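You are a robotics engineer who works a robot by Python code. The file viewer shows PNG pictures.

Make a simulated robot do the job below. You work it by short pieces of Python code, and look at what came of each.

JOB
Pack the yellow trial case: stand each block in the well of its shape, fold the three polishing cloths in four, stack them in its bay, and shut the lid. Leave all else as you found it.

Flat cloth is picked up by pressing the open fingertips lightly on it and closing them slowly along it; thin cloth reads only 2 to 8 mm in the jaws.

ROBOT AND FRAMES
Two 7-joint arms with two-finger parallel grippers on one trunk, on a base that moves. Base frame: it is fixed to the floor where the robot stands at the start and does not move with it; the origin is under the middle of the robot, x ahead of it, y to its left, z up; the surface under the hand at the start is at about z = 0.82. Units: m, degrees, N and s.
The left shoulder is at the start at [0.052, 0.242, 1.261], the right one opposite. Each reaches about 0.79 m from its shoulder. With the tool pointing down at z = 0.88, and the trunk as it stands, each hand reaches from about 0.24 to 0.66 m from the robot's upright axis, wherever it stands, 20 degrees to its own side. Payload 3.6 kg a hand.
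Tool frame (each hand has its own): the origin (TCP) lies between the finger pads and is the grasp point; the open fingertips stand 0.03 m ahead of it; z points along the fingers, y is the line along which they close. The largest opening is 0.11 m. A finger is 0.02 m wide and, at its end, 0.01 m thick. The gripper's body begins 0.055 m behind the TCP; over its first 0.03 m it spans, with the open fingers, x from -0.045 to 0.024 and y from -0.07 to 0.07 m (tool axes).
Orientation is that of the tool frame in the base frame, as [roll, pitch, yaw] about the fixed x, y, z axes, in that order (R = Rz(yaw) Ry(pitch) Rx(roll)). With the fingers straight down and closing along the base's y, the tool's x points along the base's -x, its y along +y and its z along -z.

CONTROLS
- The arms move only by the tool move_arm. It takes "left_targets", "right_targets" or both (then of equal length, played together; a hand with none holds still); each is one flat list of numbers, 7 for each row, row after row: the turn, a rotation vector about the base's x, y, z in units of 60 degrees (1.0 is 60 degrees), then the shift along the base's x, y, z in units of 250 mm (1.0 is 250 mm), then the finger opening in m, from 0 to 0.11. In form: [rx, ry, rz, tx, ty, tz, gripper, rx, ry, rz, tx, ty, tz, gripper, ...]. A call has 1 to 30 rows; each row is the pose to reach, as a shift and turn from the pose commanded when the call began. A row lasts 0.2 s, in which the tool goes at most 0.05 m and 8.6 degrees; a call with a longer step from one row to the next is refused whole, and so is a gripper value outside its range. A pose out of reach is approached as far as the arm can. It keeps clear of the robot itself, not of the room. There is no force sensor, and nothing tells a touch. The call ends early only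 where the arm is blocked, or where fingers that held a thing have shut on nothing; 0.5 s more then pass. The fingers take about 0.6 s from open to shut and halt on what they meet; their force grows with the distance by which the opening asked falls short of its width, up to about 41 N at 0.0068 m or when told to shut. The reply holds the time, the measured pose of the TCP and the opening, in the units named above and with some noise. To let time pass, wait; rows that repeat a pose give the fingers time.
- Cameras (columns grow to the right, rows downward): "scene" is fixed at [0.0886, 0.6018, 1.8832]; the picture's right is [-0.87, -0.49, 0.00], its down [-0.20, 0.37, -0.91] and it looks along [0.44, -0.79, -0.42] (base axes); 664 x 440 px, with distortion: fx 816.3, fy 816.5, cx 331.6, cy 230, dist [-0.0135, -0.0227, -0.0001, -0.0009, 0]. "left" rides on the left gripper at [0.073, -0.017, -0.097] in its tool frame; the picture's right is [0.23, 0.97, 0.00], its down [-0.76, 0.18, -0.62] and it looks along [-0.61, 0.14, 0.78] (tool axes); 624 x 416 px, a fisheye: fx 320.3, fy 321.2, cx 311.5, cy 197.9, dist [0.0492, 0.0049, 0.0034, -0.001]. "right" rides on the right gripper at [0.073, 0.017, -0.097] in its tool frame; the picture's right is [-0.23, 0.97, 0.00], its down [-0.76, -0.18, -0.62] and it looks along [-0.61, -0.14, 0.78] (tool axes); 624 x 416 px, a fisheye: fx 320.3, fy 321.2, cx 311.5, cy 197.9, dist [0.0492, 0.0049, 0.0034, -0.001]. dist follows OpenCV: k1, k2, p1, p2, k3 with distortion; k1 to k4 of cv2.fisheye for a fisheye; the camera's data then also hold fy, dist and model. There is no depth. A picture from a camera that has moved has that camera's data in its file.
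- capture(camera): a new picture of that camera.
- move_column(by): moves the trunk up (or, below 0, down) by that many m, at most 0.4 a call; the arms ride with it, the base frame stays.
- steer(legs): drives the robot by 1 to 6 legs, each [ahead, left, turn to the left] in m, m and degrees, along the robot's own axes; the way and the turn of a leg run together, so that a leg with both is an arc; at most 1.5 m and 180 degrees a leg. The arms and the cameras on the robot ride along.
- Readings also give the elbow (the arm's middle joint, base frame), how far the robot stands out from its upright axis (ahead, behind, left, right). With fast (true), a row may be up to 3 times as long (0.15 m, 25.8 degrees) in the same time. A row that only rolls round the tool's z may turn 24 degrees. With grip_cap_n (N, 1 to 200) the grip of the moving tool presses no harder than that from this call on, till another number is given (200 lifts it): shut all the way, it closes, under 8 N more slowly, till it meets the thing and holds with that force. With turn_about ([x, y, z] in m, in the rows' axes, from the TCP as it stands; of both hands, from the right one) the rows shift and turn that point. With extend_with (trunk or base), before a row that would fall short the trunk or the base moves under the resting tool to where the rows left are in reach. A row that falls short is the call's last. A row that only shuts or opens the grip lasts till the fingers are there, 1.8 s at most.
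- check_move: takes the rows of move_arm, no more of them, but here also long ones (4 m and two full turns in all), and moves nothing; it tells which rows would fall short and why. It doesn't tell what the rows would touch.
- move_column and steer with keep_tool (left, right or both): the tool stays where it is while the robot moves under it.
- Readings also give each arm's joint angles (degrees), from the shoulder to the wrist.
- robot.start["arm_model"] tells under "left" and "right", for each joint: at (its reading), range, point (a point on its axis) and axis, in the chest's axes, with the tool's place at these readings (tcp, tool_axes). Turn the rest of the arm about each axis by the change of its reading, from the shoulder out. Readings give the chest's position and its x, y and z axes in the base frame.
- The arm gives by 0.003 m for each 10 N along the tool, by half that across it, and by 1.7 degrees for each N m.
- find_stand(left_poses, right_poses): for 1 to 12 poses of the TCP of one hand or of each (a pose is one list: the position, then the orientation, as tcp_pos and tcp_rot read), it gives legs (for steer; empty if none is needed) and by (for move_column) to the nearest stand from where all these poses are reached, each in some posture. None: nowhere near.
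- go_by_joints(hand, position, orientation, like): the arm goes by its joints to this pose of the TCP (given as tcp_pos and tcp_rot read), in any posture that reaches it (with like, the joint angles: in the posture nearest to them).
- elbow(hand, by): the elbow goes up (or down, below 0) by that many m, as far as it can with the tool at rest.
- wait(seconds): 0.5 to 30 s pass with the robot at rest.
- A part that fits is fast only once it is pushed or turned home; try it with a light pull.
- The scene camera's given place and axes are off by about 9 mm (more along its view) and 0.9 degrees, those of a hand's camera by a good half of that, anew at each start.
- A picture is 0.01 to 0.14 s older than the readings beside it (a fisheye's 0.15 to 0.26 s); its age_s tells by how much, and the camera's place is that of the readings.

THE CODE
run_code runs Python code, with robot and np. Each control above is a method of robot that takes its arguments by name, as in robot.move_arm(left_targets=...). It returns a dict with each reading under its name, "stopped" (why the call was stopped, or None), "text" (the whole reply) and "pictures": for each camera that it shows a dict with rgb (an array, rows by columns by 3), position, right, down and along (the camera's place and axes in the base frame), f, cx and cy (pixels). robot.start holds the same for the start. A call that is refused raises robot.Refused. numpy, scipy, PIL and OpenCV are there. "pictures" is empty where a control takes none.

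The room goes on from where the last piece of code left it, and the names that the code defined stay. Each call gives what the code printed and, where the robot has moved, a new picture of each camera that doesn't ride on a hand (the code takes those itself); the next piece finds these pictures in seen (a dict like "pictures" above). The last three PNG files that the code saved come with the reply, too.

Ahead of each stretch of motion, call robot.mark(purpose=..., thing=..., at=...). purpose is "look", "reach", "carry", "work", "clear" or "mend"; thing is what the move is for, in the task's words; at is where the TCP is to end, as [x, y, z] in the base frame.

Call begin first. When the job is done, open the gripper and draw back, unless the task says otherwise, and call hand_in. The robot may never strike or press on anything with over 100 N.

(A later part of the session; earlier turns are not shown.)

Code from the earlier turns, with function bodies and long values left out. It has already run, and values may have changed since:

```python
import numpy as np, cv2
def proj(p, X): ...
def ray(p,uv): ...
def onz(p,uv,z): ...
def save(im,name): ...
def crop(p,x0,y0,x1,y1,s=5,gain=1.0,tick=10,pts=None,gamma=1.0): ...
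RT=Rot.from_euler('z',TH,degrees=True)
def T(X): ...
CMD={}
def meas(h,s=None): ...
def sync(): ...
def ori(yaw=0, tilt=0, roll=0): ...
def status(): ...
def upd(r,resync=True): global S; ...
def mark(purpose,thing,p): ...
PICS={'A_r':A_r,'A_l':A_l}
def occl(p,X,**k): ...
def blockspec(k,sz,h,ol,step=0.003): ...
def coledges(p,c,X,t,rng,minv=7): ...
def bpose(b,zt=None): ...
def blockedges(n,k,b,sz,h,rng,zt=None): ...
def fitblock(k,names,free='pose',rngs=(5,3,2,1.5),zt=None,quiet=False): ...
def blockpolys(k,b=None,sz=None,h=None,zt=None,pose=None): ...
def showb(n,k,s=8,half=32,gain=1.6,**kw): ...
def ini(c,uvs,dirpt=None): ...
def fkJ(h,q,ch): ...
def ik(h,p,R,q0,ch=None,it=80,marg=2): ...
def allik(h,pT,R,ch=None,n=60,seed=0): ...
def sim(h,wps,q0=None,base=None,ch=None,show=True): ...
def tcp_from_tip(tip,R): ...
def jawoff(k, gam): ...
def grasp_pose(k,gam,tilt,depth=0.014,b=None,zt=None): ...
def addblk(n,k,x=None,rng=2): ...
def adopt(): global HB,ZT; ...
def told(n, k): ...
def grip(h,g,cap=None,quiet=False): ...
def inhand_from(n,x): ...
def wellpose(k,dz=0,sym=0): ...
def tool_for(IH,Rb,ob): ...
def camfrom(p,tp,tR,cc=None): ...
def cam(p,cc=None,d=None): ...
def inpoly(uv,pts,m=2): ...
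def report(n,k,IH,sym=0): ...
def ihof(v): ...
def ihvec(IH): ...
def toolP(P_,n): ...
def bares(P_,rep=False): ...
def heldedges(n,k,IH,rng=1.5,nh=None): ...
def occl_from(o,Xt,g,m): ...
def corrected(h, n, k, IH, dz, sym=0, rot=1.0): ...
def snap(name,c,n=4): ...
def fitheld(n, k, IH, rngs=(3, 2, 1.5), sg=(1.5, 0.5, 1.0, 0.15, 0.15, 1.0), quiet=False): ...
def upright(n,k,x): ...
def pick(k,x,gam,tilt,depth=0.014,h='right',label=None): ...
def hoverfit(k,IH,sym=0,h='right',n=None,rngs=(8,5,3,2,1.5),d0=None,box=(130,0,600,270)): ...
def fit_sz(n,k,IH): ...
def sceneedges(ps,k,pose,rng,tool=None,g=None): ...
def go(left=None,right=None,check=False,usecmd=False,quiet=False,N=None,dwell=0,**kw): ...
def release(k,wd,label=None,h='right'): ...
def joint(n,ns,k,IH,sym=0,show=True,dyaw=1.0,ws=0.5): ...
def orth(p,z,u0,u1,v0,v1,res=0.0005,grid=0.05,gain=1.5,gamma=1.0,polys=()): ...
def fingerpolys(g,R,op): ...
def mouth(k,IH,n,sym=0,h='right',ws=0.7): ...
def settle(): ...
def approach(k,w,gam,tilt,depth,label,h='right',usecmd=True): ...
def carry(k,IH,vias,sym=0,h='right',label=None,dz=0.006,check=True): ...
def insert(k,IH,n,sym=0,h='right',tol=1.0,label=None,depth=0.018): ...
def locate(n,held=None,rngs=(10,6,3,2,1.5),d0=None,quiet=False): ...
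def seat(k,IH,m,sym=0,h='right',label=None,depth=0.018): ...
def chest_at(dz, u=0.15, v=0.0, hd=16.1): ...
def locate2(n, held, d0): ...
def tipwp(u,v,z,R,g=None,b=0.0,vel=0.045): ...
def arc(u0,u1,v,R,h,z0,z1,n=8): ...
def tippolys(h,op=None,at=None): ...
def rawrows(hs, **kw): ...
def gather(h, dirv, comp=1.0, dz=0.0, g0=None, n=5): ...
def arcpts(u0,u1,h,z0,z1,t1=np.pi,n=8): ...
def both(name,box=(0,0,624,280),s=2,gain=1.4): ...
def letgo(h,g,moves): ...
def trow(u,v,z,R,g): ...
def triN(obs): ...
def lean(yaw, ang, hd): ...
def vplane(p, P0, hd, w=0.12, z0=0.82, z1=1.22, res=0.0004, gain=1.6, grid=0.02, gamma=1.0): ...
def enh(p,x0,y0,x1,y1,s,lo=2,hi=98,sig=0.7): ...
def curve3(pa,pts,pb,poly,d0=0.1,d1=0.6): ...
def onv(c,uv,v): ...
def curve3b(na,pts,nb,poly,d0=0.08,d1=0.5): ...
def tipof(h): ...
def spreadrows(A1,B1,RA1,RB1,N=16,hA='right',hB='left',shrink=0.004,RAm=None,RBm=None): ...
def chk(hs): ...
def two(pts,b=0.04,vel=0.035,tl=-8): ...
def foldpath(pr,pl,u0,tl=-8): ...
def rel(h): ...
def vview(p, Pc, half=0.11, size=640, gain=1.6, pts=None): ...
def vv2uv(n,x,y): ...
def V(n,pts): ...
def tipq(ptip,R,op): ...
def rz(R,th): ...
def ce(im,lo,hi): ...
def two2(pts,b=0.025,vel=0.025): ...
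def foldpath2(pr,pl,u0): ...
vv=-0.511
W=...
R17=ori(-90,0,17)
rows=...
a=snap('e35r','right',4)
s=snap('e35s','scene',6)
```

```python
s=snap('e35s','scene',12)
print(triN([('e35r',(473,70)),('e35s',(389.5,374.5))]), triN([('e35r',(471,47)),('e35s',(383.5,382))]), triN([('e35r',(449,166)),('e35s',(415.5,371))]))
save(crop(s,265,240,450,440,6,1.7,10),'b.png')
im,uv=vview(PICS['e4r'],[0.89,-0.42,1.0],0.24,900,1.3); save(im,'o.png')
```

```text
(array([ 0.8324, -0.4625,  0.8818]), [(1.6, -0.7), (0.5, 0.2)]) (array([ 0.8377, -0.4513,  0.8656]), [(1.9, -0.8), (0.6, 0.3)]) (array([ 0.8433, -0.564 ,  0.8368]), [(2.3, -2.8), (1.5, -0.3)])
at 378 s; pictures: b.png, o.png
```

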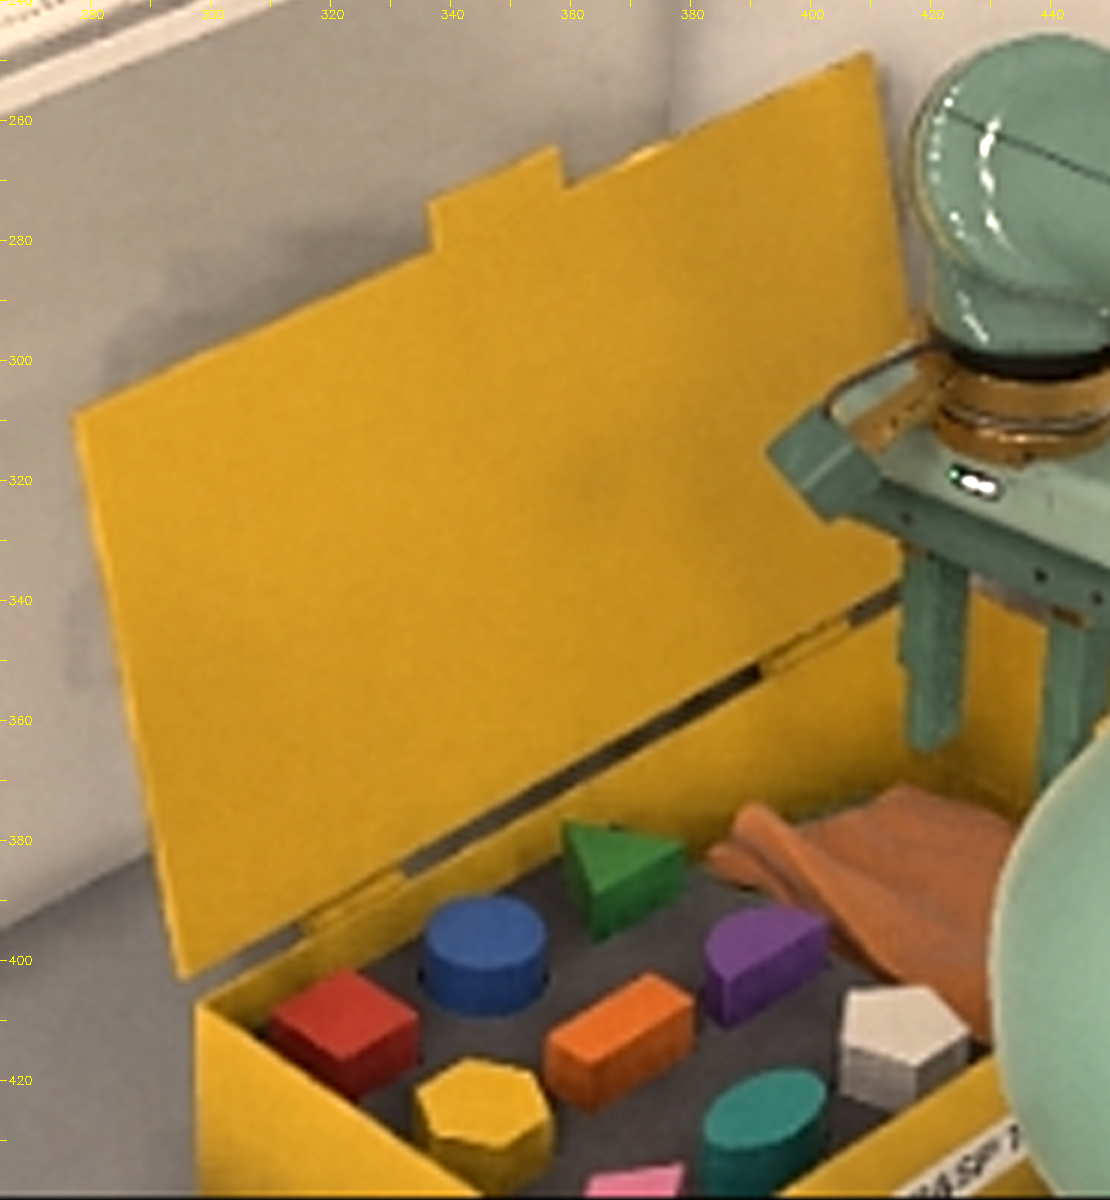

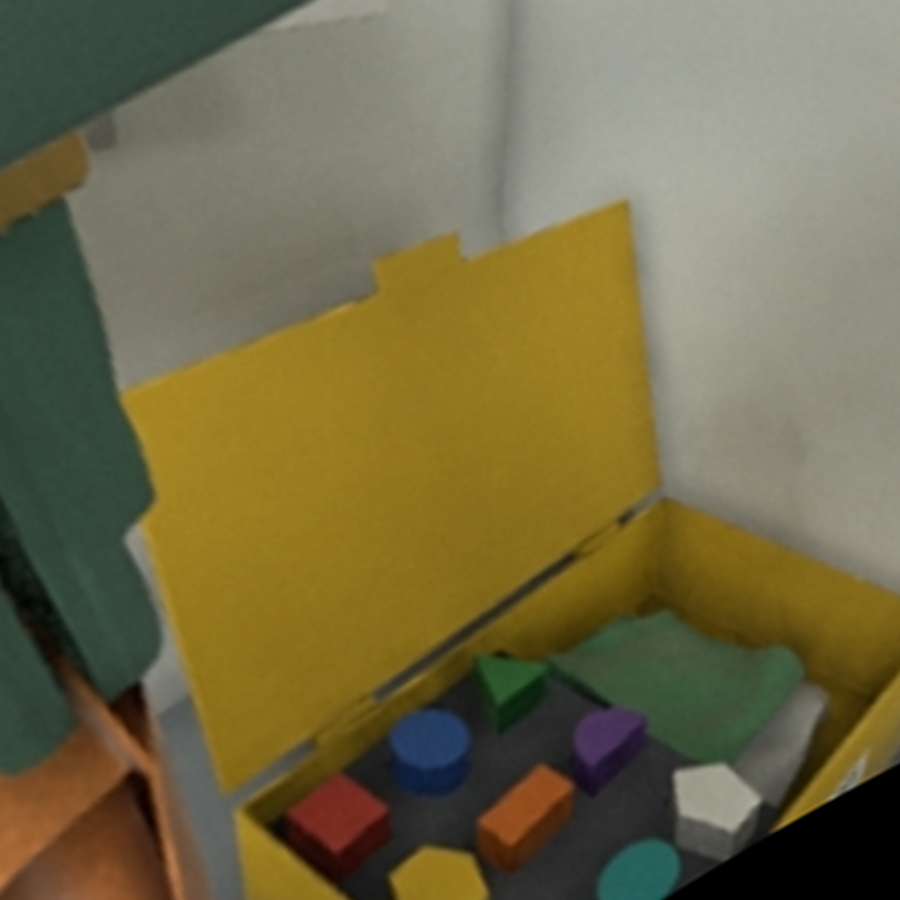

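```python
a1=PICS['e5r']; a2=PICS['d8r']
save(np.vstack([np.hstack([crop(a1,95,70,305,225,4.5,1.3,10),crop(a2,140,85,350,240,4.5,1.3,10)])]),'b.png')
c=[]
for n,p in PICS.items():
    if p['rgb'].shape[1]!=624: continue
    cc=cam(p); P=np.array([[0.92,-0.42,1.105],[0.93,-0.40,1.2]]); uv=np.array(proj(cc,P)).reshape(-1,2)
    if 3<uv[0,0]<620 and 3<uv[0,1]<412:
        r_,g_,b_=p['rgb'][int(uv[0,1]),int(uv[0,0])].astype(float)
        if r_>1.8*b_ and g_>1.5*b_: c.append((round(np.linalg.norm(cc['position']-P[0]),2),n,uv.round().tolist(),cc['position'].round(2).tolist()))
for x in sorted(c): print(x)
save(crop(s,70,200,360,330,4,1.5,10),'o.png')
```

```text
(np.float64(0.55), 'd10r', [[221.0, 226.0], [218.0, 283.0]], [0.57, -0.04, 1.28])
(np.float64(0.55), 'd7r', [[221.0, 226.0], [218.0, 283.0]], [0.57, -0.04, 1.28])
(np.float64(0.55), 'd8r', [[221.0, 226.0], [218.0, 283.0]], [0.57, -0.04, 1.28])
(np.float64(0.55), 'e4r', [[173.0, 206.0], [164.0, 263.0]], [0.56, -0.04, 1.29])
(np.float64(0.55), 'e5r', [[173.0, 206.0], [164.0, 263.0]], [0.56, -0.04, 1.29])
(np.float64(0.66), 'e6l', [[321.0, 191.0], [322.0, 238.0]], [0.52, 0.1, 1.07])
(np.float64(0.67), 'd19r', [[19.0, 410.0], [-1.0, 465.0]], [0.57, 0.13, 0.95])
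(np.float64(0.69), 'd20r', [[15.0, 407.0], [-3.0, 461.0]], [0.56, 0.17, 0.99])
(np.float64(0.69), 'd21r', [[15.0, 407.0], [-3.0, 461.0]], [0.56, 0.17, 0.99])
at 378 s; pictures: b.png, o.png
```

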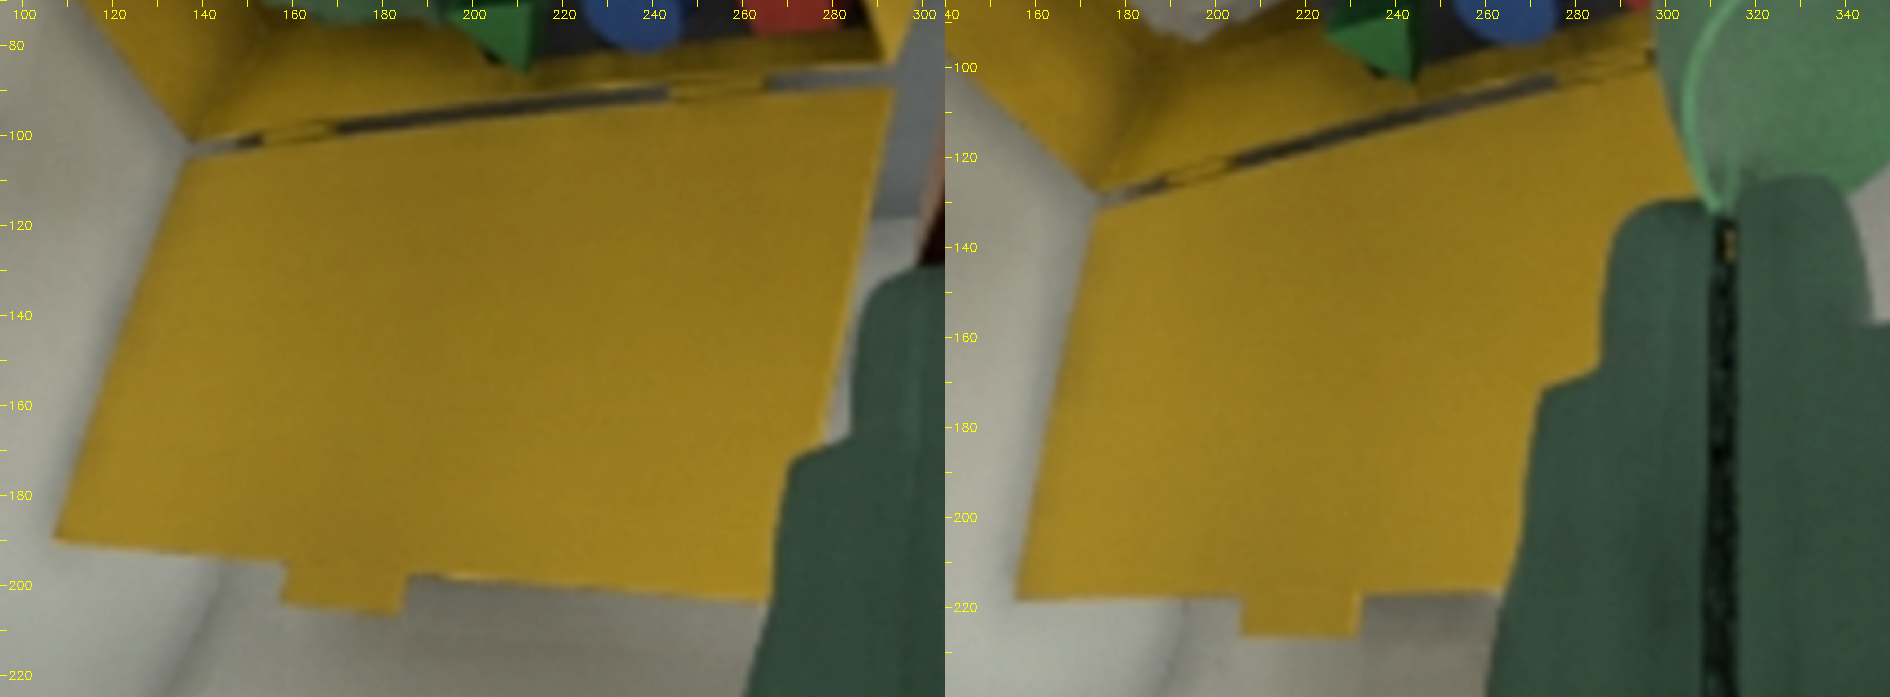

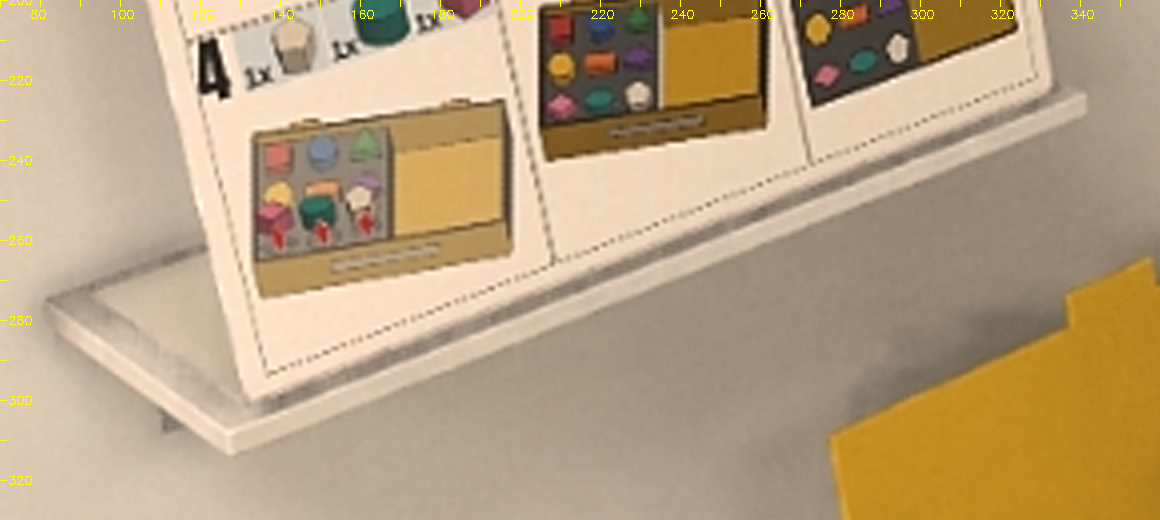

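```python
cs=cam(s)
def onu(c,uv,u):
    r_=ray(c,uv); return c['position']+r_*(u-c['position'][0])/r_[0]
for uw in (1.01,1.02,1.03):
    X=onu(cs,(82,274.5),uw); Y=onz(cs,(128,307.5),X[2]); print(uw,np.round(X,3),np.round(Y,3),np.round(onu(cs,(128,313.5),np.ravel(Y)[0]),3),np.round(onz(cs,(342,223),X[2]),3))
# lid corners on the plane of the case's left side
print('lid TL',np.round(onv(cs,(277.5,309),-0.235),4),'BL',np.round(onv(cs,(295.5,403.5),-0.235),4),'case BL',np.round(onv(cs,(298,407),-0.235),4))
print('tab',np.round(onv(cs,(336.5,274),-0.388),4),np.round(onv(cs,(357.5,264.5),-0.448),4),np.round(onv(cs,(337.5,282),-0.388),4))
c1=cam(a1); print('tab e5r',np.round(onv(c1,(184,207),-0.388),4),np.round(onv(c1,(157.5,204),-0.448),4),np.round(onv(c1,(186,197.5),-0.388),4),'BL',np.round(onv(c1,(293,89.5),-0.235),4),np.round(onv(c1,(291,84),-0.235),4))
b6=PICS['e5l']; b7=PICS['d6l']
save(np.hstack([crop(b6,340,30,440,280,4,1.5,10),crop(b7,340,30,440,280,4,1.5,10),crop(PICS['e6l'],260,60,360,310,4,1.5,10),crop(PICS['e19r'],160,40,300,290,4,1.0,10)]),'b.png')
```

```text
1.01 [1.01  0.087 1.25 ] [0.872 0.088 1.25 ] [0.872 0.089 1.241] [ 0.867 -0.35   1.25 ]
1.02 [1.02  0.082 1.245] [0.881 0.083 1.245] [0.881 0.084 1.235] [ 0.876 -0.359  1.245]
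1.03 [1.03  0.078 1.239] [0.889 0.078 1.239] [0.889 0.08  1.229] [ 0.884 -0.368  1.239]
lid TL [ 0.9159 -0.235   1.0961] BL [ 0.8691 -0.235   0.908 ] case BL [ 0.862  -0.235   0.9037]
tab [ 0.9177 -0.388   1.1115] [ 0.9192 -0.448   1.1102] [ 0.9147 -0.388   1.095 ]
tab e5r [ 0.9124 -0.388   1.1096] [ 0.911  -0.448   1.1086] [ 0.908  -0.388   1.0946] BL [ 0.8626 -0.235   0.9139] [ 0.8515 -0.235   0.9136]
at 378 s; pictures: b.png
```

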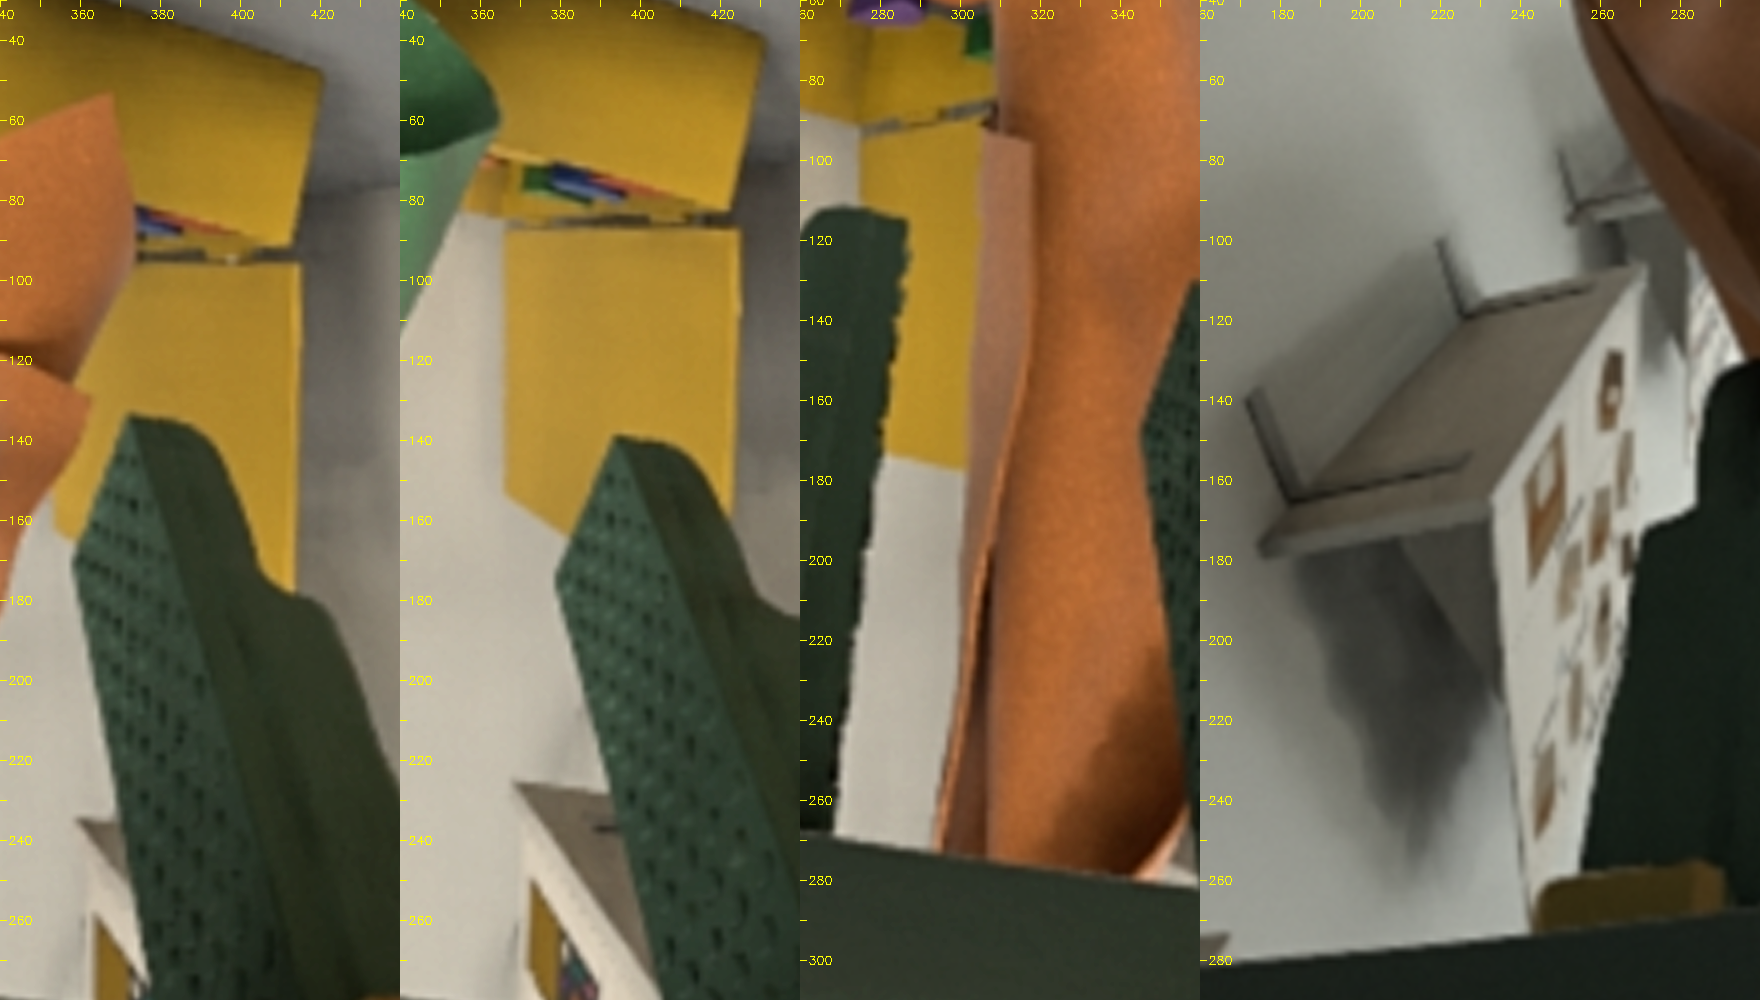

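```python
print(triN([('e35s',(342,228.5)),('e19r',(233,164)),('d6l',(368,225.5)),('e5l',(358.5,234.5))]))
print(triN([('e35s',(128,313.5)),('e19r',(271,106))]))
print(triN([('e35s',(410,248.5)),('d6l',(366,153)),('e5l',(353.5,162)),('e5r',(107,190)),('d8r',(155.5,218.5))]))
print(triN([('e35s',(295.5,403.5)),('d6l',(424.5,87)),('e5l',(415,96)),('e5r',(293,89.5))]))
print(triN([('e35s',(298,407)),('d6l',(423,83)),('e5l',(413.5,91)),('e5r',(291,84))]))
```

```text
(array([ 0.757 , -0.1567,  1.156 ]), [(-38.1, 102.8), (-90.7, 316.2), (-25.6, 5.5), (-22.3, 7.5)])
(array([0.7762, 0.1482, 1.1781]), [(3.8, 80.2), (-20.0, 91.8)])
(array([ 0.9141, -0.6154,  1.0851]), [(3.8, 2.2), (1.4, 1.5), (0.7, 0.9), (0.3, 0.3), (0.3, -1.0)])
(array([ 0.8721, -0.2418,  0.8999]), [(1.7, 1.2), (1.5, 1.3), (0.5, 0.7), (-0.1, -0.7)])
(array([ 0.8682, -0.2452,  0.8921]), [(1.9, 1.2), (1.3, 0.5), (0.2, 0.9), (0.4, 0.1)])
at 378 s; pictures: none, as the robot has not moved
```

```python
print(triN([('e35s',(342,228.5)),('d6l',(368,225.5)),('e5l',(358.5,234.5))]))
Hn=np.array([0.866,0.903])
for nm,P in (('tab',[0.9185,1.111]),('top',[0.9159,1.096]),('bot',[0.869,0.908])):
    d_=np.array(P)-Hn; print(nm,round(np.linalg.norm(d_),4),round(np.degrees(np.arctan2(d_[0],d_[1])),1))
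for L in (45,50,55,60):
    R=ori(-90,0,L); print(L,end=' '); sim('right',[tipwp(0.78,-0.43,1.03,ori(-90,0,L*0.7),0.05,0.03),tipwp(0.90,-0.418,1.09,R,0.05)])
```

```text
(array([ 0.8853, -0.3761,  1.2215]), [(2.8, 1.6), (1.2, 0.9), (0.7, 0.8)])
tab 0.2145 14.2
top 0.1993 14.5
bot 0.0058 31.0
45 sim err 0.0 q [102.  59. -73.  69.  93. -75. 128.] elbow [ 0.471 -0.464  1.163] min v -0.511
50 sim err 0.0 q [100.  62. -73.  75.  88. -68. 129.] elbow [ 0.458 -0.475  1.157] min v -0.517
55 sim err 0.0 q [ 98.  65. -74.  79.  82. -61. 131.] elbow [ 0.446 -0.485  1.151] min v -0.521
60 sim err 0.0 q [ 96.  68. -74.  83.  75. -53. 133.] elbow [ 0.435 -0.492  1.146] min v -0.525
at 378 s; pictures: none, as the robot has not moved
```

```python
VL=-0.428; RHO=0.2145
def fork(phi,L,d,play=0.007,gap=0.003,t=0.004,back=0.0,H=None,rho=None):
    H=Hn if H is None else H; rho=rho or RHO
    ph,Lr=np.radians(phi),np.radians(L); f=np.array([np.sin(Lr),-np.cos(Lr)]); n=np.array([np.cos(Lr),np.sin(Lr)])
    E=H+rho*np.array([np.sin(ph),np.cos(ph)]); rel=Lr+ph
    w=max(0.015,d*abs(np.tan(rel))+t/np.cos(rel)+play)
    c=E+(d-back)*f-n*(d*np.tan(rel)/2)
    return c,w
c0,w0=fork(14.2,48,0.022,play=0.012); cp,_=fork(14.2,48,0.022,play=0.012,back=0.045); print(c0,w0,cp)
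R48=ori(-90,0,48)
W=dict(right=[tipwp(0.775,-0.445,1.06,ori(-88,0,32),0.055,0.04),tipwp(cp[0],VL,cp[1],R48,w0)])
sim('right',W['right'])
wps=W['right']+[tipwp(fork(p_,48,0.018)[0][0],VL,fork(p_,48,0.018)[0][1],R48,0.02) for p_ in (14,-10,-35,-60,-90)]
sim('right',wps)
if go(right=wps,check=True):
    mark('reach','lid of the yellow trial case',tcp_from_tip([cp[0],VL,cp[1]],R48))
    r=go(**W,usecmd=True); settle()
    a=snap('f1r','right',6); s=snap('f1s','scene',6)
    save(np.hstack([crop(a,120,0,520,280,2.6,1.4,10),crop(s,290,200,440,340,5.2,1.6,10)]),'b.png')
```

```text
[0.921  1.0807] 0.062303287927875026 [0.8876 1.1108]
sim err 0.0 q [103.  63. -73.  74.  93. -74. 128.] elbow [ 0.454 -0.478  1.166] min v -0.514
sim err 0.0001 q [ 85. 101. -99. 124.  44. -39. 162.] elbow [ 0.265 -0.544  1.153] min v -0.544
18 rows: every row is in reach
left T [0.5294 0.2997 1.0596] ypr [-80.1   0.1  -0.2] g 0.0505 elb [0.34  0.519 1.243] q [133.7, 59.3, -109.3, 123.0, 144.3, -108.6, 9.4]
right T [ 0.8661 -0.4285  1.131 ] ypr [-89.8  -0.1  47.7] g 0.0619 elb [ 0.454 -0.477  1.166] q [102.6, 62.9, -72.2, 73.6, 93.1, -74.5, 127.7]
t 380.5 chest [0.2168 0.0074 1.154 ] stopped None
at 381 s; pictures: scene, b.png
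```

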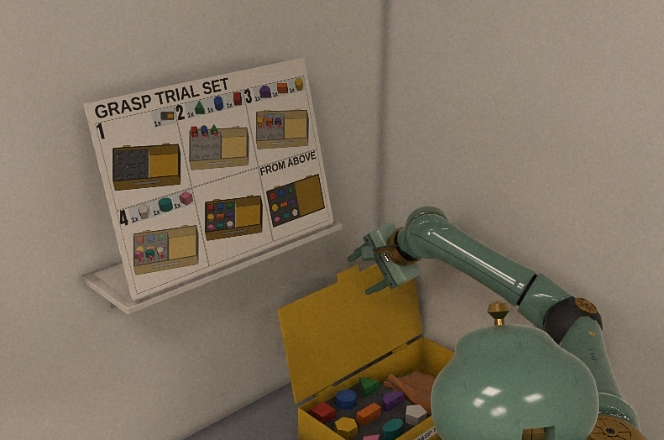

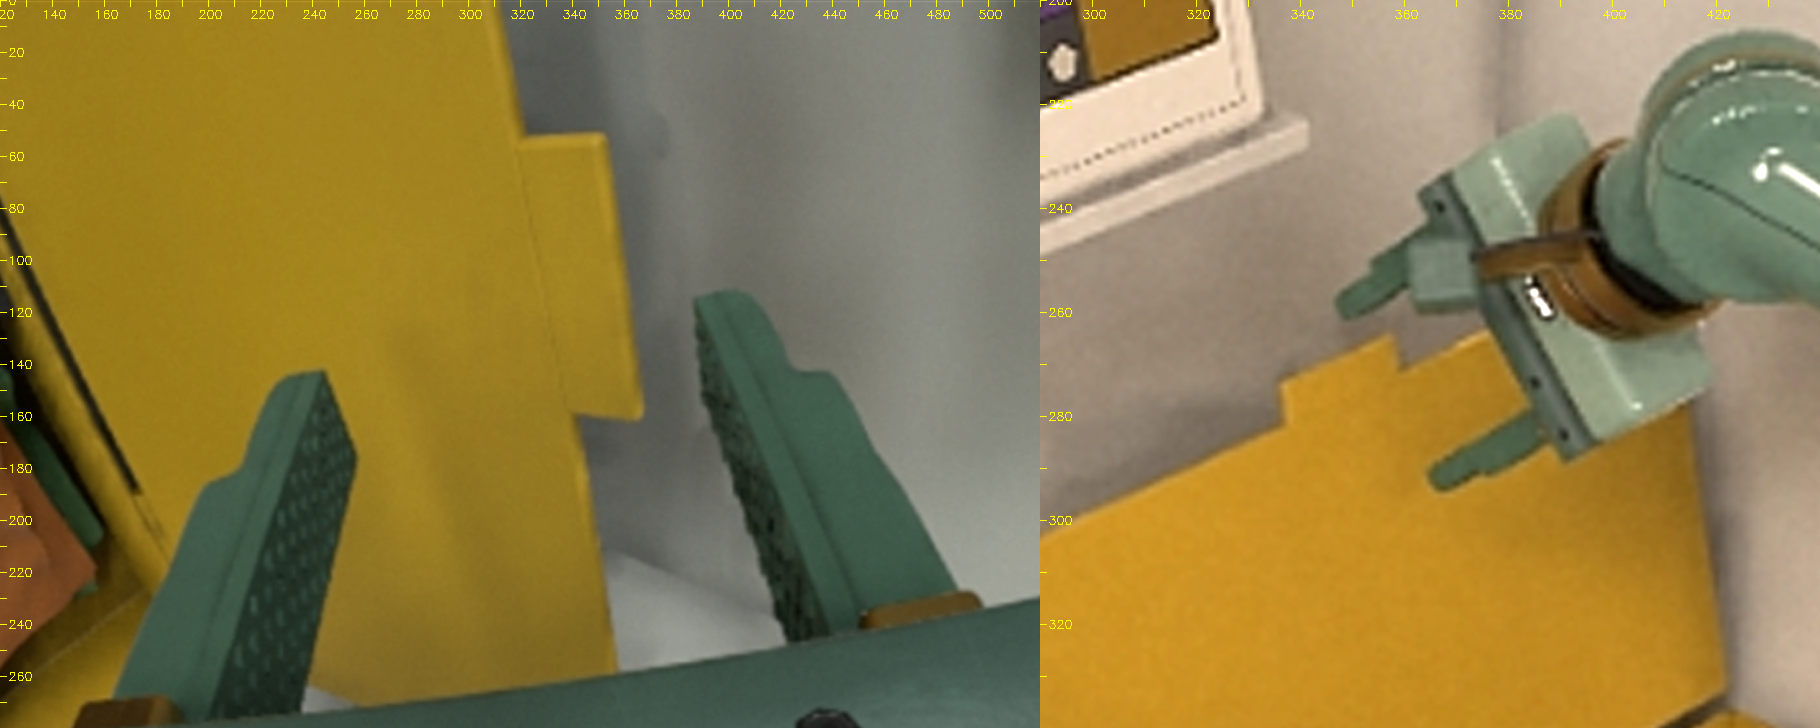

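```python
print(triN([('f1r',(351,53)),('f1s',(336.5,274))]),triN([('f1r',(364,160)),('f1s',(357.5,264.5))]))
ca=cam(a); print(ca['position'])
for v0 in (-0.382,-0.388,-0.394):
    print(np.round(onv(ca,(351,53),v0),4),np.round(onv(ca,(364,160),v0-0.06),4),np.round(onv(ca,(319,58),v0),4),np.round(onv(ca,(339,159),v0-0.06),4))
def lidpath(Lend,vend,H=None,rho=None,n=9,dd=(0.022,0.022)):
    out=[]
    for p_ in np.linspace(14.2,-90,n):
        s_=(14.2-p_)/104.2; L=48+(Lend-48)*np.clip((s_-0.25)/0.75,0,1)
        c,w=fork(p_,L,dd[0]+(dd[1]-dd[0])*s_,H=H,rho=rho); out.append((c[0],VL+(vend-VL)*s_,c[1],L,w))
    return out
for Le,ve in ((48,-0.405),(38,-0.405),(30,-0.405),(25,-0.405)):
    print(Le,ve,end=' '); sim('right',[tipwp(u,v,z,ori(-90,0,L),w) for u,v,z,L,w in lidpath(Le,ve)])
```

```text
(array([ 0.9299, -0.3997,  1.1029]), [(-1.1, 0.2), (-0.1, -0.2)]) (array([ 0.9437, -0.4745,  1.0904]), [(1.3, -0.5), (0.3, 0.3)])
[ 0.8059 -0.3604  1.2033]
[ 0.8744 -0.382   1.1483] [ 0.9039 -0.442   1.1222] [ 0.8694 -0.382   1.1408] [ 0.8995 -0.442   1.1105]
[ 0.8934 -0.388   1.133 ] [ 0.9111 -0.448   1.1163] [ 0.8871 -0.388   1.1235] [ 0.9064 -0.448   1.1037]
[ 0.9124 -0.394   1.1177] [ 0.9183 -0.454   1.1103] [ 0.9047 -0.394   1.1062] [ 0.9133 -0.454   1.0968]
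48 -0.405 sim err 0.0001 q [ 84.  98. -98. 126.  41. -44. 169.] elbow [ 0.281 -0.544  1.151] min v -0.544
38 -0.405 sim err 0.0 q [ 84.  94. -91. 123.  66. -54. 155.] elbow [ 0.299 -0.542  1.149] min v -0.543
30 -0.405 sim err 0.0001 q [ 86.  91. -88. 118.  81. -64. 150.] elbow [ 0.32  -0.539  1.145] min v -0.542
25 -0.405 sim err 0.0001 q [ 87.  88. -87. 114.  89. -71. 148.] elbow [ 0.336 -0.535  1.142] min v -0.54
at 381 s; pictures: none, as the robot has not moved
```

```python
mark('reach','lid of the yellow trial case',T(CMD['right'][0]))
r=robot.steer(legs=[[-0.012,0.04,0]],keep_tool='right'); upd(r); sync(); settle()
a=snap('f2r','right',6); ca=cam(a)
print(proj(ca,np.array([onv(cam(PICS['f1r']),(351,53),-0.396),onv(cam(PICS['f1r']),(364,160),-0.456)])))
save(crop(a,120,0,520,280,2.6,1.4,10),'b.png')
for Le,ve in ((38,-0.42),(32,-0.42)):
    print(Le,ve,end=' '); sim('right',[tipwp(u,v,z,ori(-90,0,L),w) for u,v,z,L,w in lidpath(Le,ve)])
```

```text
[[351.4083  56.7002]
 [364.143  163.2972]]
38 -0.42 sim err 0.0001 q [ 82.  96. -89. 113.  75. -47. 139.] elbow [ 0.277 -0.504  1.152] min v -0.505
32 -0.42 sim err 0.0002 q [ 83.  93. -87. 109.  85. -56. 136.] elbow [ 0.292 -0.502  1.149] min v -0.504
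at 383 s; pictures: scene, b.png
```

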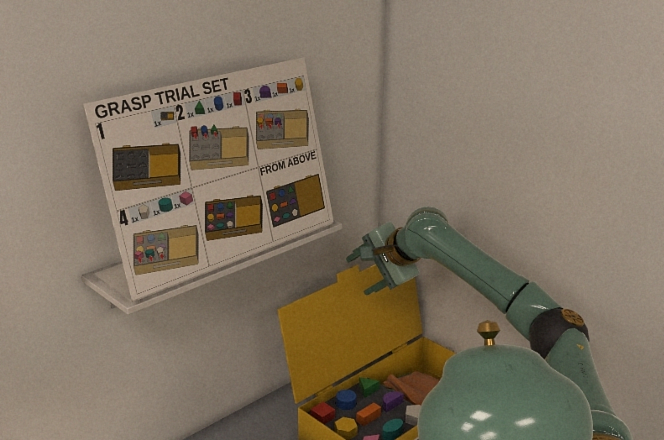

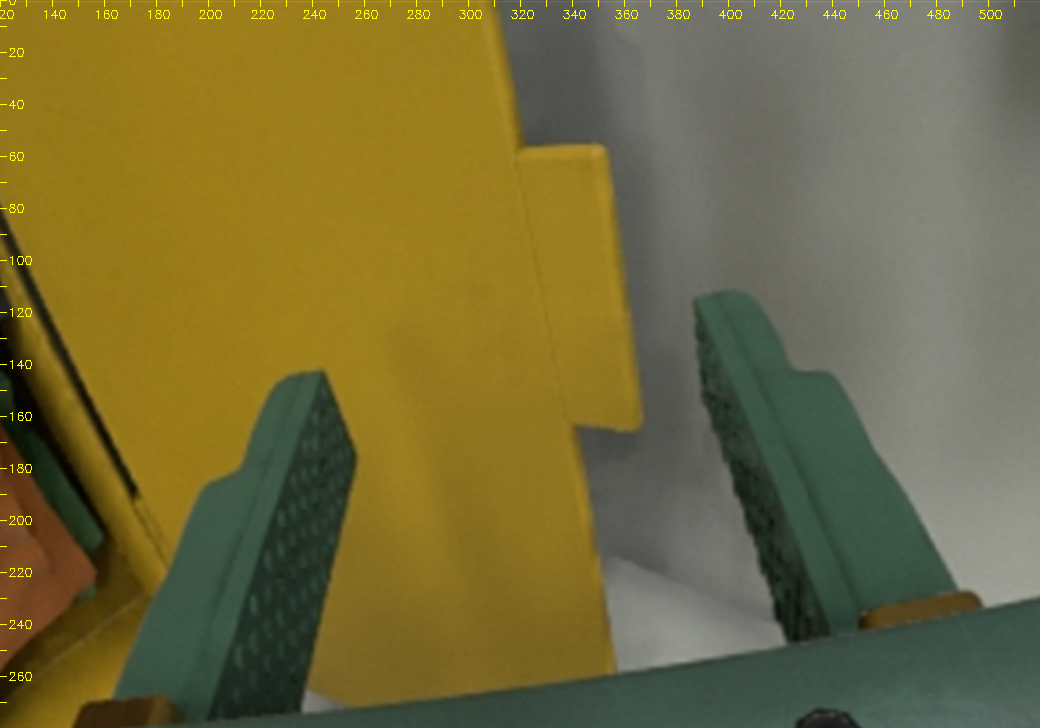

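```python
def lrow(phi,play=0.008,d=None):
    s_=(14.2-phi)/104.2; L=48+(40-48)*np.clip((s_-0.25)/0.75,0,1); d=d or 0.023-0.003*s_
    c,w=fork(phi,L,d,play=play); return trow(c[0],VL+0.006*s_,c[1],ori(-90,0,L),w)
rows=[]
for bk in (0.034,0.018,0.005,0.0):
    c,w=fork(14.2,48,0.023,play=0.012,back=bk); rows.append(trow(c[0],VL,c[1],R48,w))
mark('reach','lid of the yellow trial case',rows[-1][0])
r=rawrows({'right':rows}); status()
a=snap('f3r','right',3)
save(crop(a,160,0,480,280,3,1.4,10),'b.png')
```

```text
left T [0.5131 0.3387 1.0601] ypr [-80.    0.2  -0.2] g 0.0505 elb [0.323 0.558 1.244] q [133.7, 59.3, -109.3, 123.0, 144.3, -108.6, 9.4]
right T [ 0.8984 -0.4274  1.1   ] ypr [-90.2   0.2  48. ] g 0.065 elb [ 0.477 -0.404  1.159] q [99.7, 53.7, -69.5, 50.6, 93.6, -67.0, 109.8]
t 384.4 chest [0.2006 0.046  1.1542] stopped None
at 384 s; pictures: scene, b.png
```

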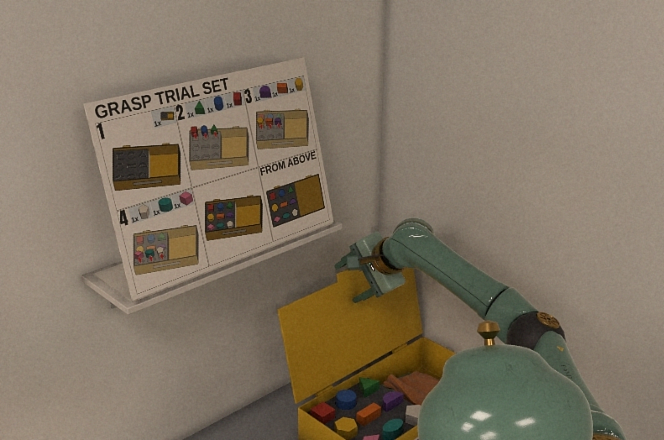

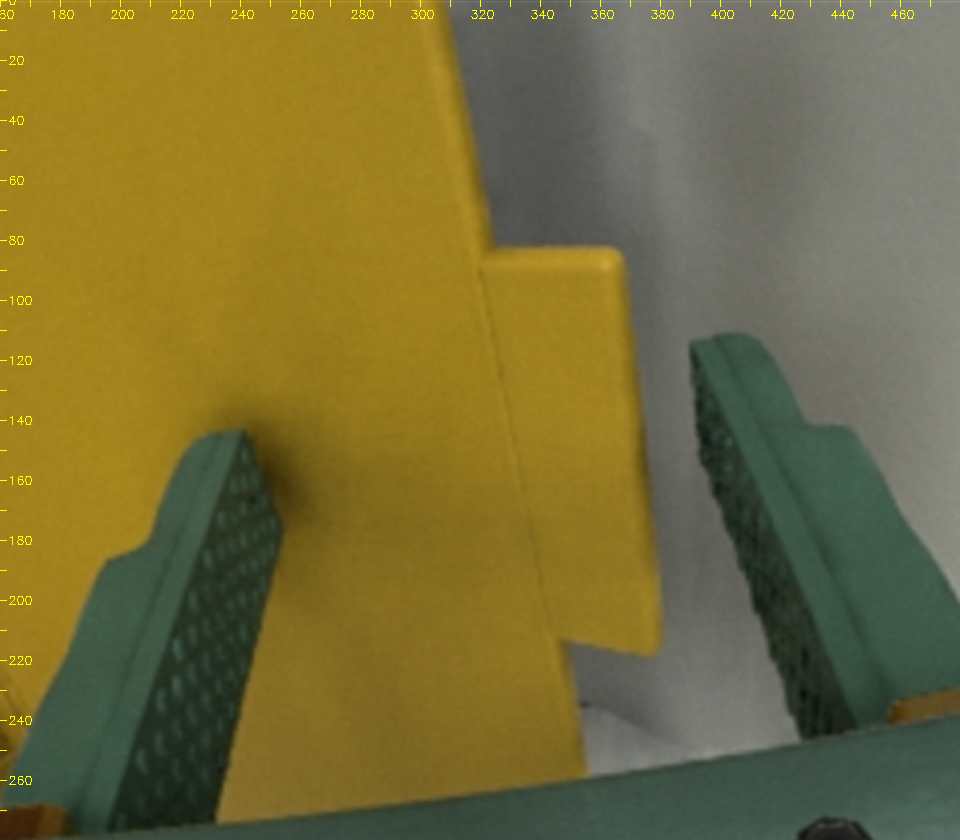

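```python
settle(); a=snap('f3r','right',6)
X1=triN([('f2r',(351,57)),('f3r',(365,86))]); X2=triN([('f2r',(364,164)),('f3r',(378,216))]); print(X1,X2)
tp,tR=meas('right'); print(np.round((RT.inv()*tR).inv().apply(np.array([X1[0],X2[0],[0.9195,-0.428,1.111]])-T(tp)),4))
save(crop(a,160,0,480,280,3,1.4,10,pts=proj(cam(a),np.array([[0.9195,-0.396,1.111],[0.9195,-0.456,1.111]]))),'b.png')
```

```text
(array([ 0.9279, -0.3994,  1.1044]), [(-0.9, 0.4), (1.2, -0.5)]) (array([ 0.923 , -0.4587,  1.1059]), [(-0.4, 0.1), (0.5, -0.1)])
[[ 0.0278  0.0236  0.0181]
 [-0.0315  0.0214  0.0138]
 [-0.0008  0.0229  0.0076]]
at 385 s; pictures: scene, b.png
```

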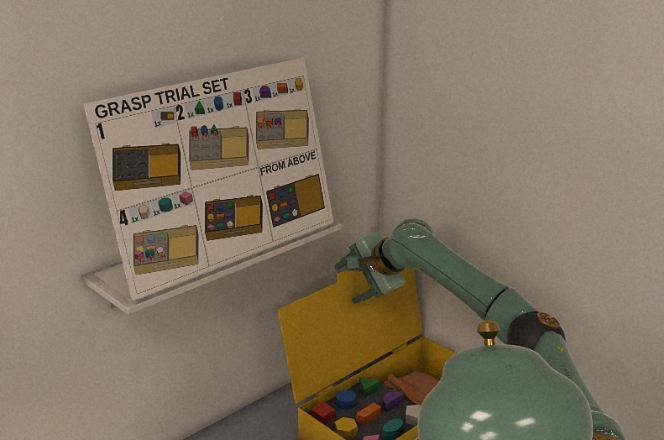

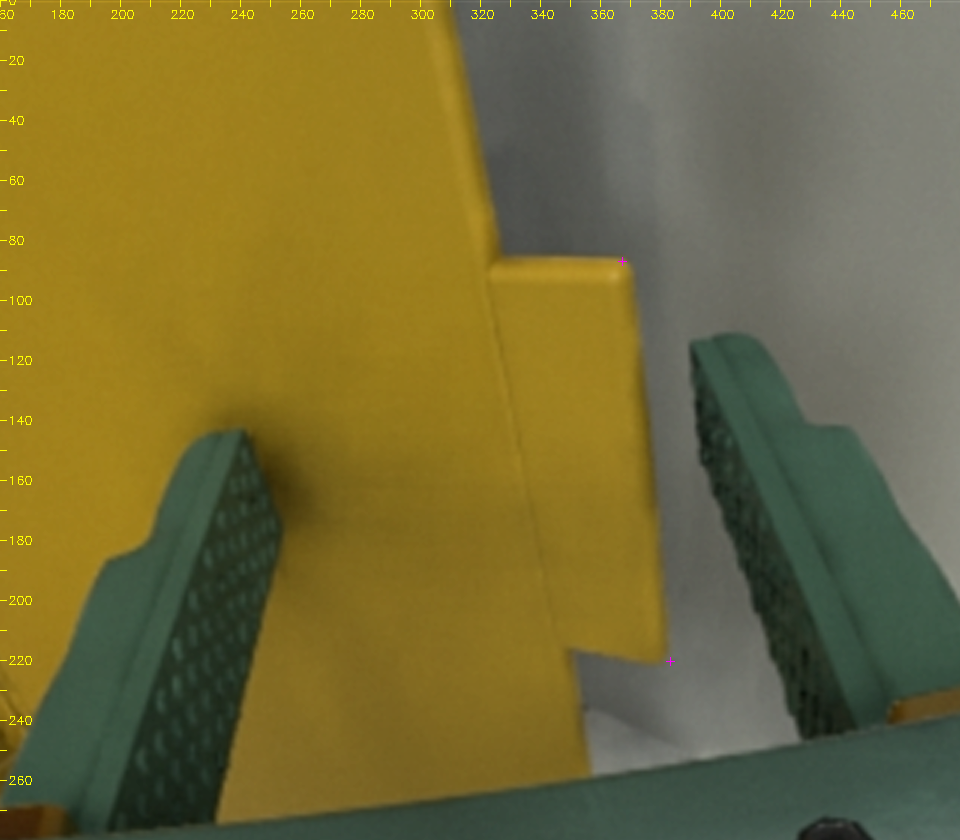

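```python
def lrow(phi,play=0.005,t=0.004,dz=0.0):
    s_=(14.2-phi)/104.2; L=48+(40-48)*np.clip((s_-0.25)/0.75,0,1); d=0.022-0.002*s_
    ph,Lr=np.radians(phi),np.radians(L); f=np.array([np.sin(Lr),-np.cos(Lr)]); n=np.array([np.cos(Lr),np.sin(Lr)])
    E=Hn+[0.001,0]+RHO*np.array([np.sin(ph),np.cos(ph)]); rel=Lr+ph
    w=max(0.016,d*abs(np.tan(rel))+t/np.cos(rel)+play+0.002); k=np.clip(np.degrees(rel)/15,-1,1)
    c=E+d*f+n*k*(0.004-w/2)
    return trow(c[0],VL+0.004*s_,c[1]+dz,ori(-90,0,L),w)
rows=[lrow(p_) for p_ in (13.5,11,7,2,-4,-10,-16,-21,-24)]
print([round(x[2],3) for x in rows])
if chk({'right':rows}):
    mark('work','lid of the yellow trial case',lrow(-90)[0])
    r=rawrows({'right':rows}); settle(); status()
    a=snap('f4r','right',4); s=snap('f4s','scene',4)
    save(np.hstack([crop(a,160,0,480,280,2.6,1.4,10),crop(s,280,250,460,432,4,1.6,10)]),'b.png')
```

```text
[np.float64(0.056), np.float64(0.051), np.float64(0.045), np.float64(0.039), np.float64(0.033), np.float64(0.029), np.float64(0.025), np.float64(0.022), np.float64(0.02)]
every row is in reach
right max step 0.021 0.5
left T [0.5131 0.3388 1.06  ] ypr [-80.    0.2  -0.2] g 0.0505 elb [0.323 0.558 1.243] q [133.7, 59.3, -109.3, 123.0, 144.3, -108.6, 9.4]
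right T [ 0.7697 -0.4265  1.1016] ypr [-90.2   0.1  46.9] g 0.0205 elb [ 0.358 -0.484  1.154] q [95.0, 80.2, -69.1, 92.5, 94.4, -72.0, 130.3]
t 388.1 chest [0.2006 0.046  1.1541] stopped None
at 388 s; pictures: scene, b.png
```

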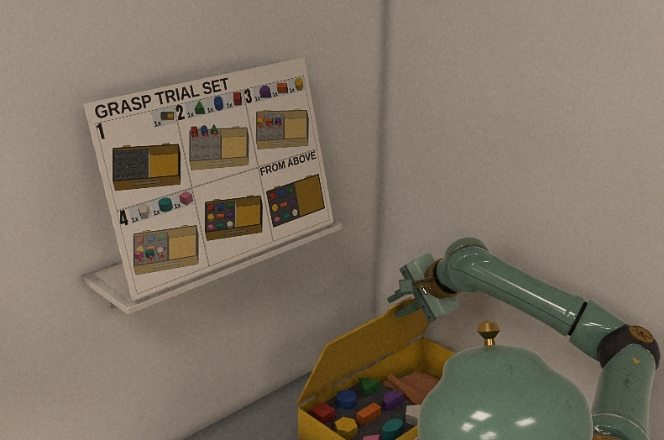

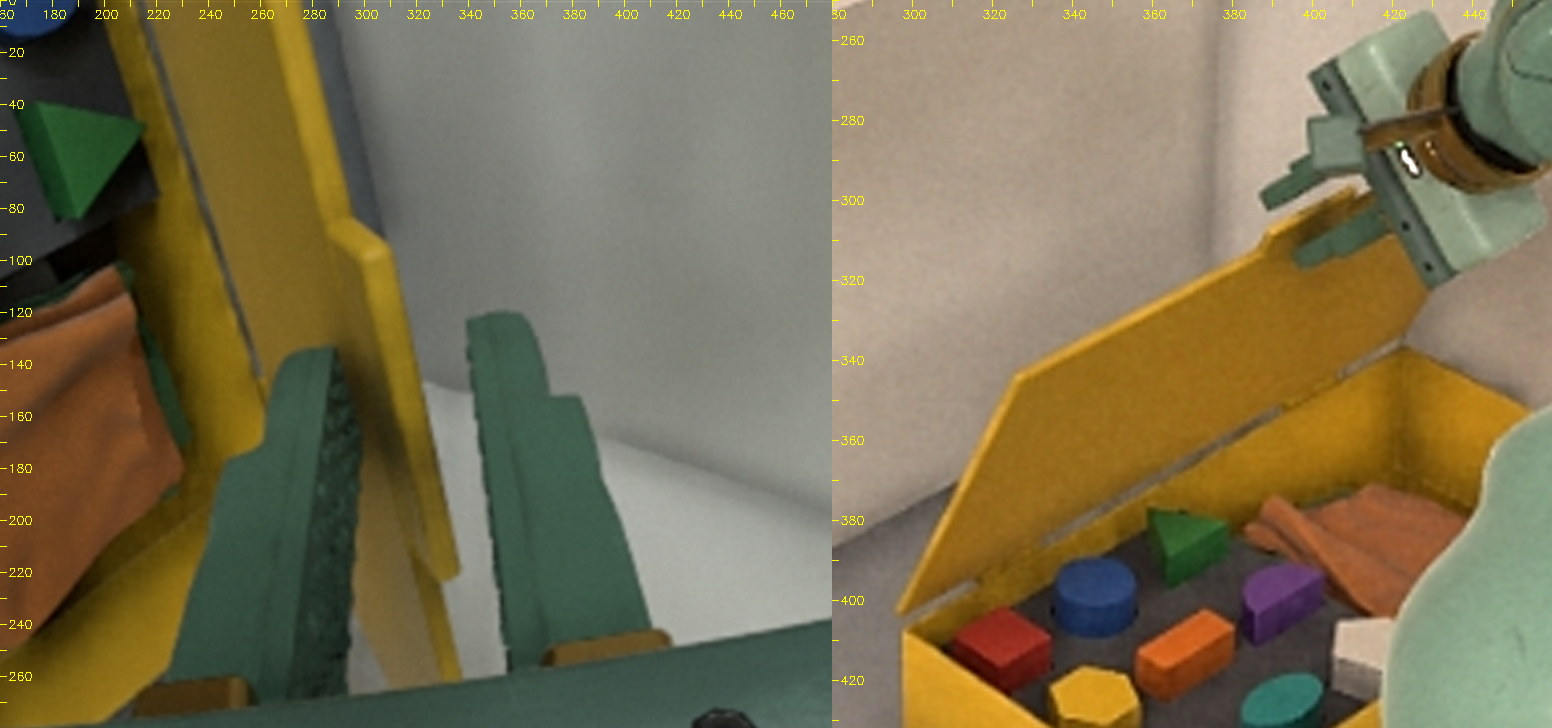

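```python
tp,tR=meas('right'); ca=cam(a); Xs=np.array([onv(ca,(304,96),-0.396),onv(ca,(331,220),-0.456)])
print(np.round(Xs,4),np.round((RT.inv()*tR).inv().apply(Xs-T(tp)),4),np.linalg.norm(Xs[:,[0,2]]-Hn,axis=1))
rows=[lrow(p_) for p_ in (-27,-32,-39,-47,-55,-63,-70,-76,-81,-85,-88,-90,-91)]
print(np.round([np.r_[x[0],x[2]] for x in rows[-3:]],4))
Q=tipq(T(RT.apply(rows[-1][0])+rows[-1][1].apply([0,0,0.03])),rows[-1][1],rows[-1][2]); print(np.round(Q[0][:4],4),np.round(Q[1][:4],4))
ok=chk({'right':rows})
```

```text
[[ 0.7797 -0.396   1.0945]
 [ 0.7798 -0.456   1.092 ]] [[ 0.0305  0.0016  0.012 ]
 [-0.0295 -0.0001  0.014 ]] [0.21   0.2077]
[[ 0.6565 -0.4241  0.9268  0.035 ]
 [ 0.6572 -0.424   0.92    0.0371]
 [ 0.6576 -0.424   0.9166  0.038 ]]
[[ 0.6914 -0.434   0.9058]
 [ 0.6914 -0.414   0.9058]
 [ 0.6991 -0.414   0.9123]
 [ 0.6991 -0.434   0.9123]] [[ 0.6623 -0.434   0.8814]
 [ 0.6623 -0.414   0.8814]
 [ 0.6547 -0.414   0.875 ]
 [ 0.6547 -0.434   0.875 ]]
every row is in reach
right max step 0.027 0.8
at 388 s; pictures: scene
```

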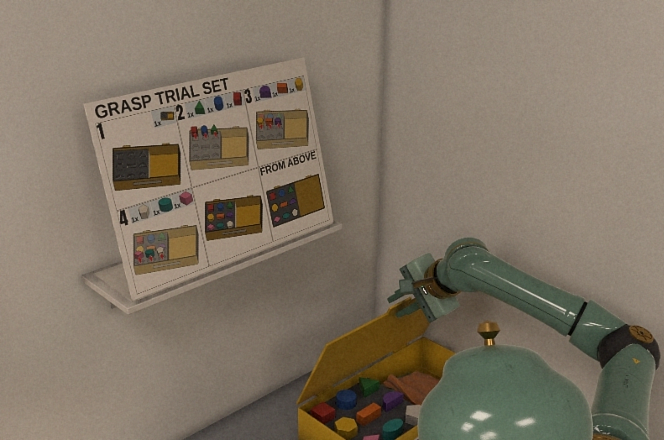

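```python
RHO=0.2085
rows=[lrow(p_) for p_ in (-27,-32,-39,-47,-55,-63,-70,-76,-81,-85,-88,-90)]
Q=tipq(T(RT.apply(rows[-1][0])+rows[-1][1].apply([0,0,0.03])),rows[-1][1],rows[-1][2]); print(np.round(Q[0][:1],4),np.round(Q[1][:1],4))
if chk({'right':rows}):
    mark('work','lid of the yellow trial case',rows[-1][0])
    r=rawrows({'right':rows}); settle(); status()
    a=snap('f5r','right',4); s=snap('f5s','scene',4)
    save(np.hstack([crop(a,160,0,480,280,2.6,1.4,10),crop(s,280,258,460,440,4,1.6,10)]),'b.png')
```

```text
[[ 0.6967 -0.434   0.9089]] [[ 0.6683 -0.434   0.8851]]
every row is in reach
right max step 0.027 0.8
left T [0.5131 0.3388 1.06  ] ypr [-80.    0.2  -0.2] g 0.0505 elb [0.323 0.558 1.243] q [133.7, 59.3, -109.3, 123.0, 144.3, -108.7, 9.5]
right T [ 0.6636 -0.4234  0.9207] ypr [-90.1   0.1  40.3] g 0.0384 elb [ 0.275 -0.504  1.152] q [81.5, 96.0, -88.8, 112.2, 71.8, -43.9, 139.4]
t 391.5 chest [0.2007 0.046  1.1539] stopped None
at 391 s; pictures: scene, b.png
```

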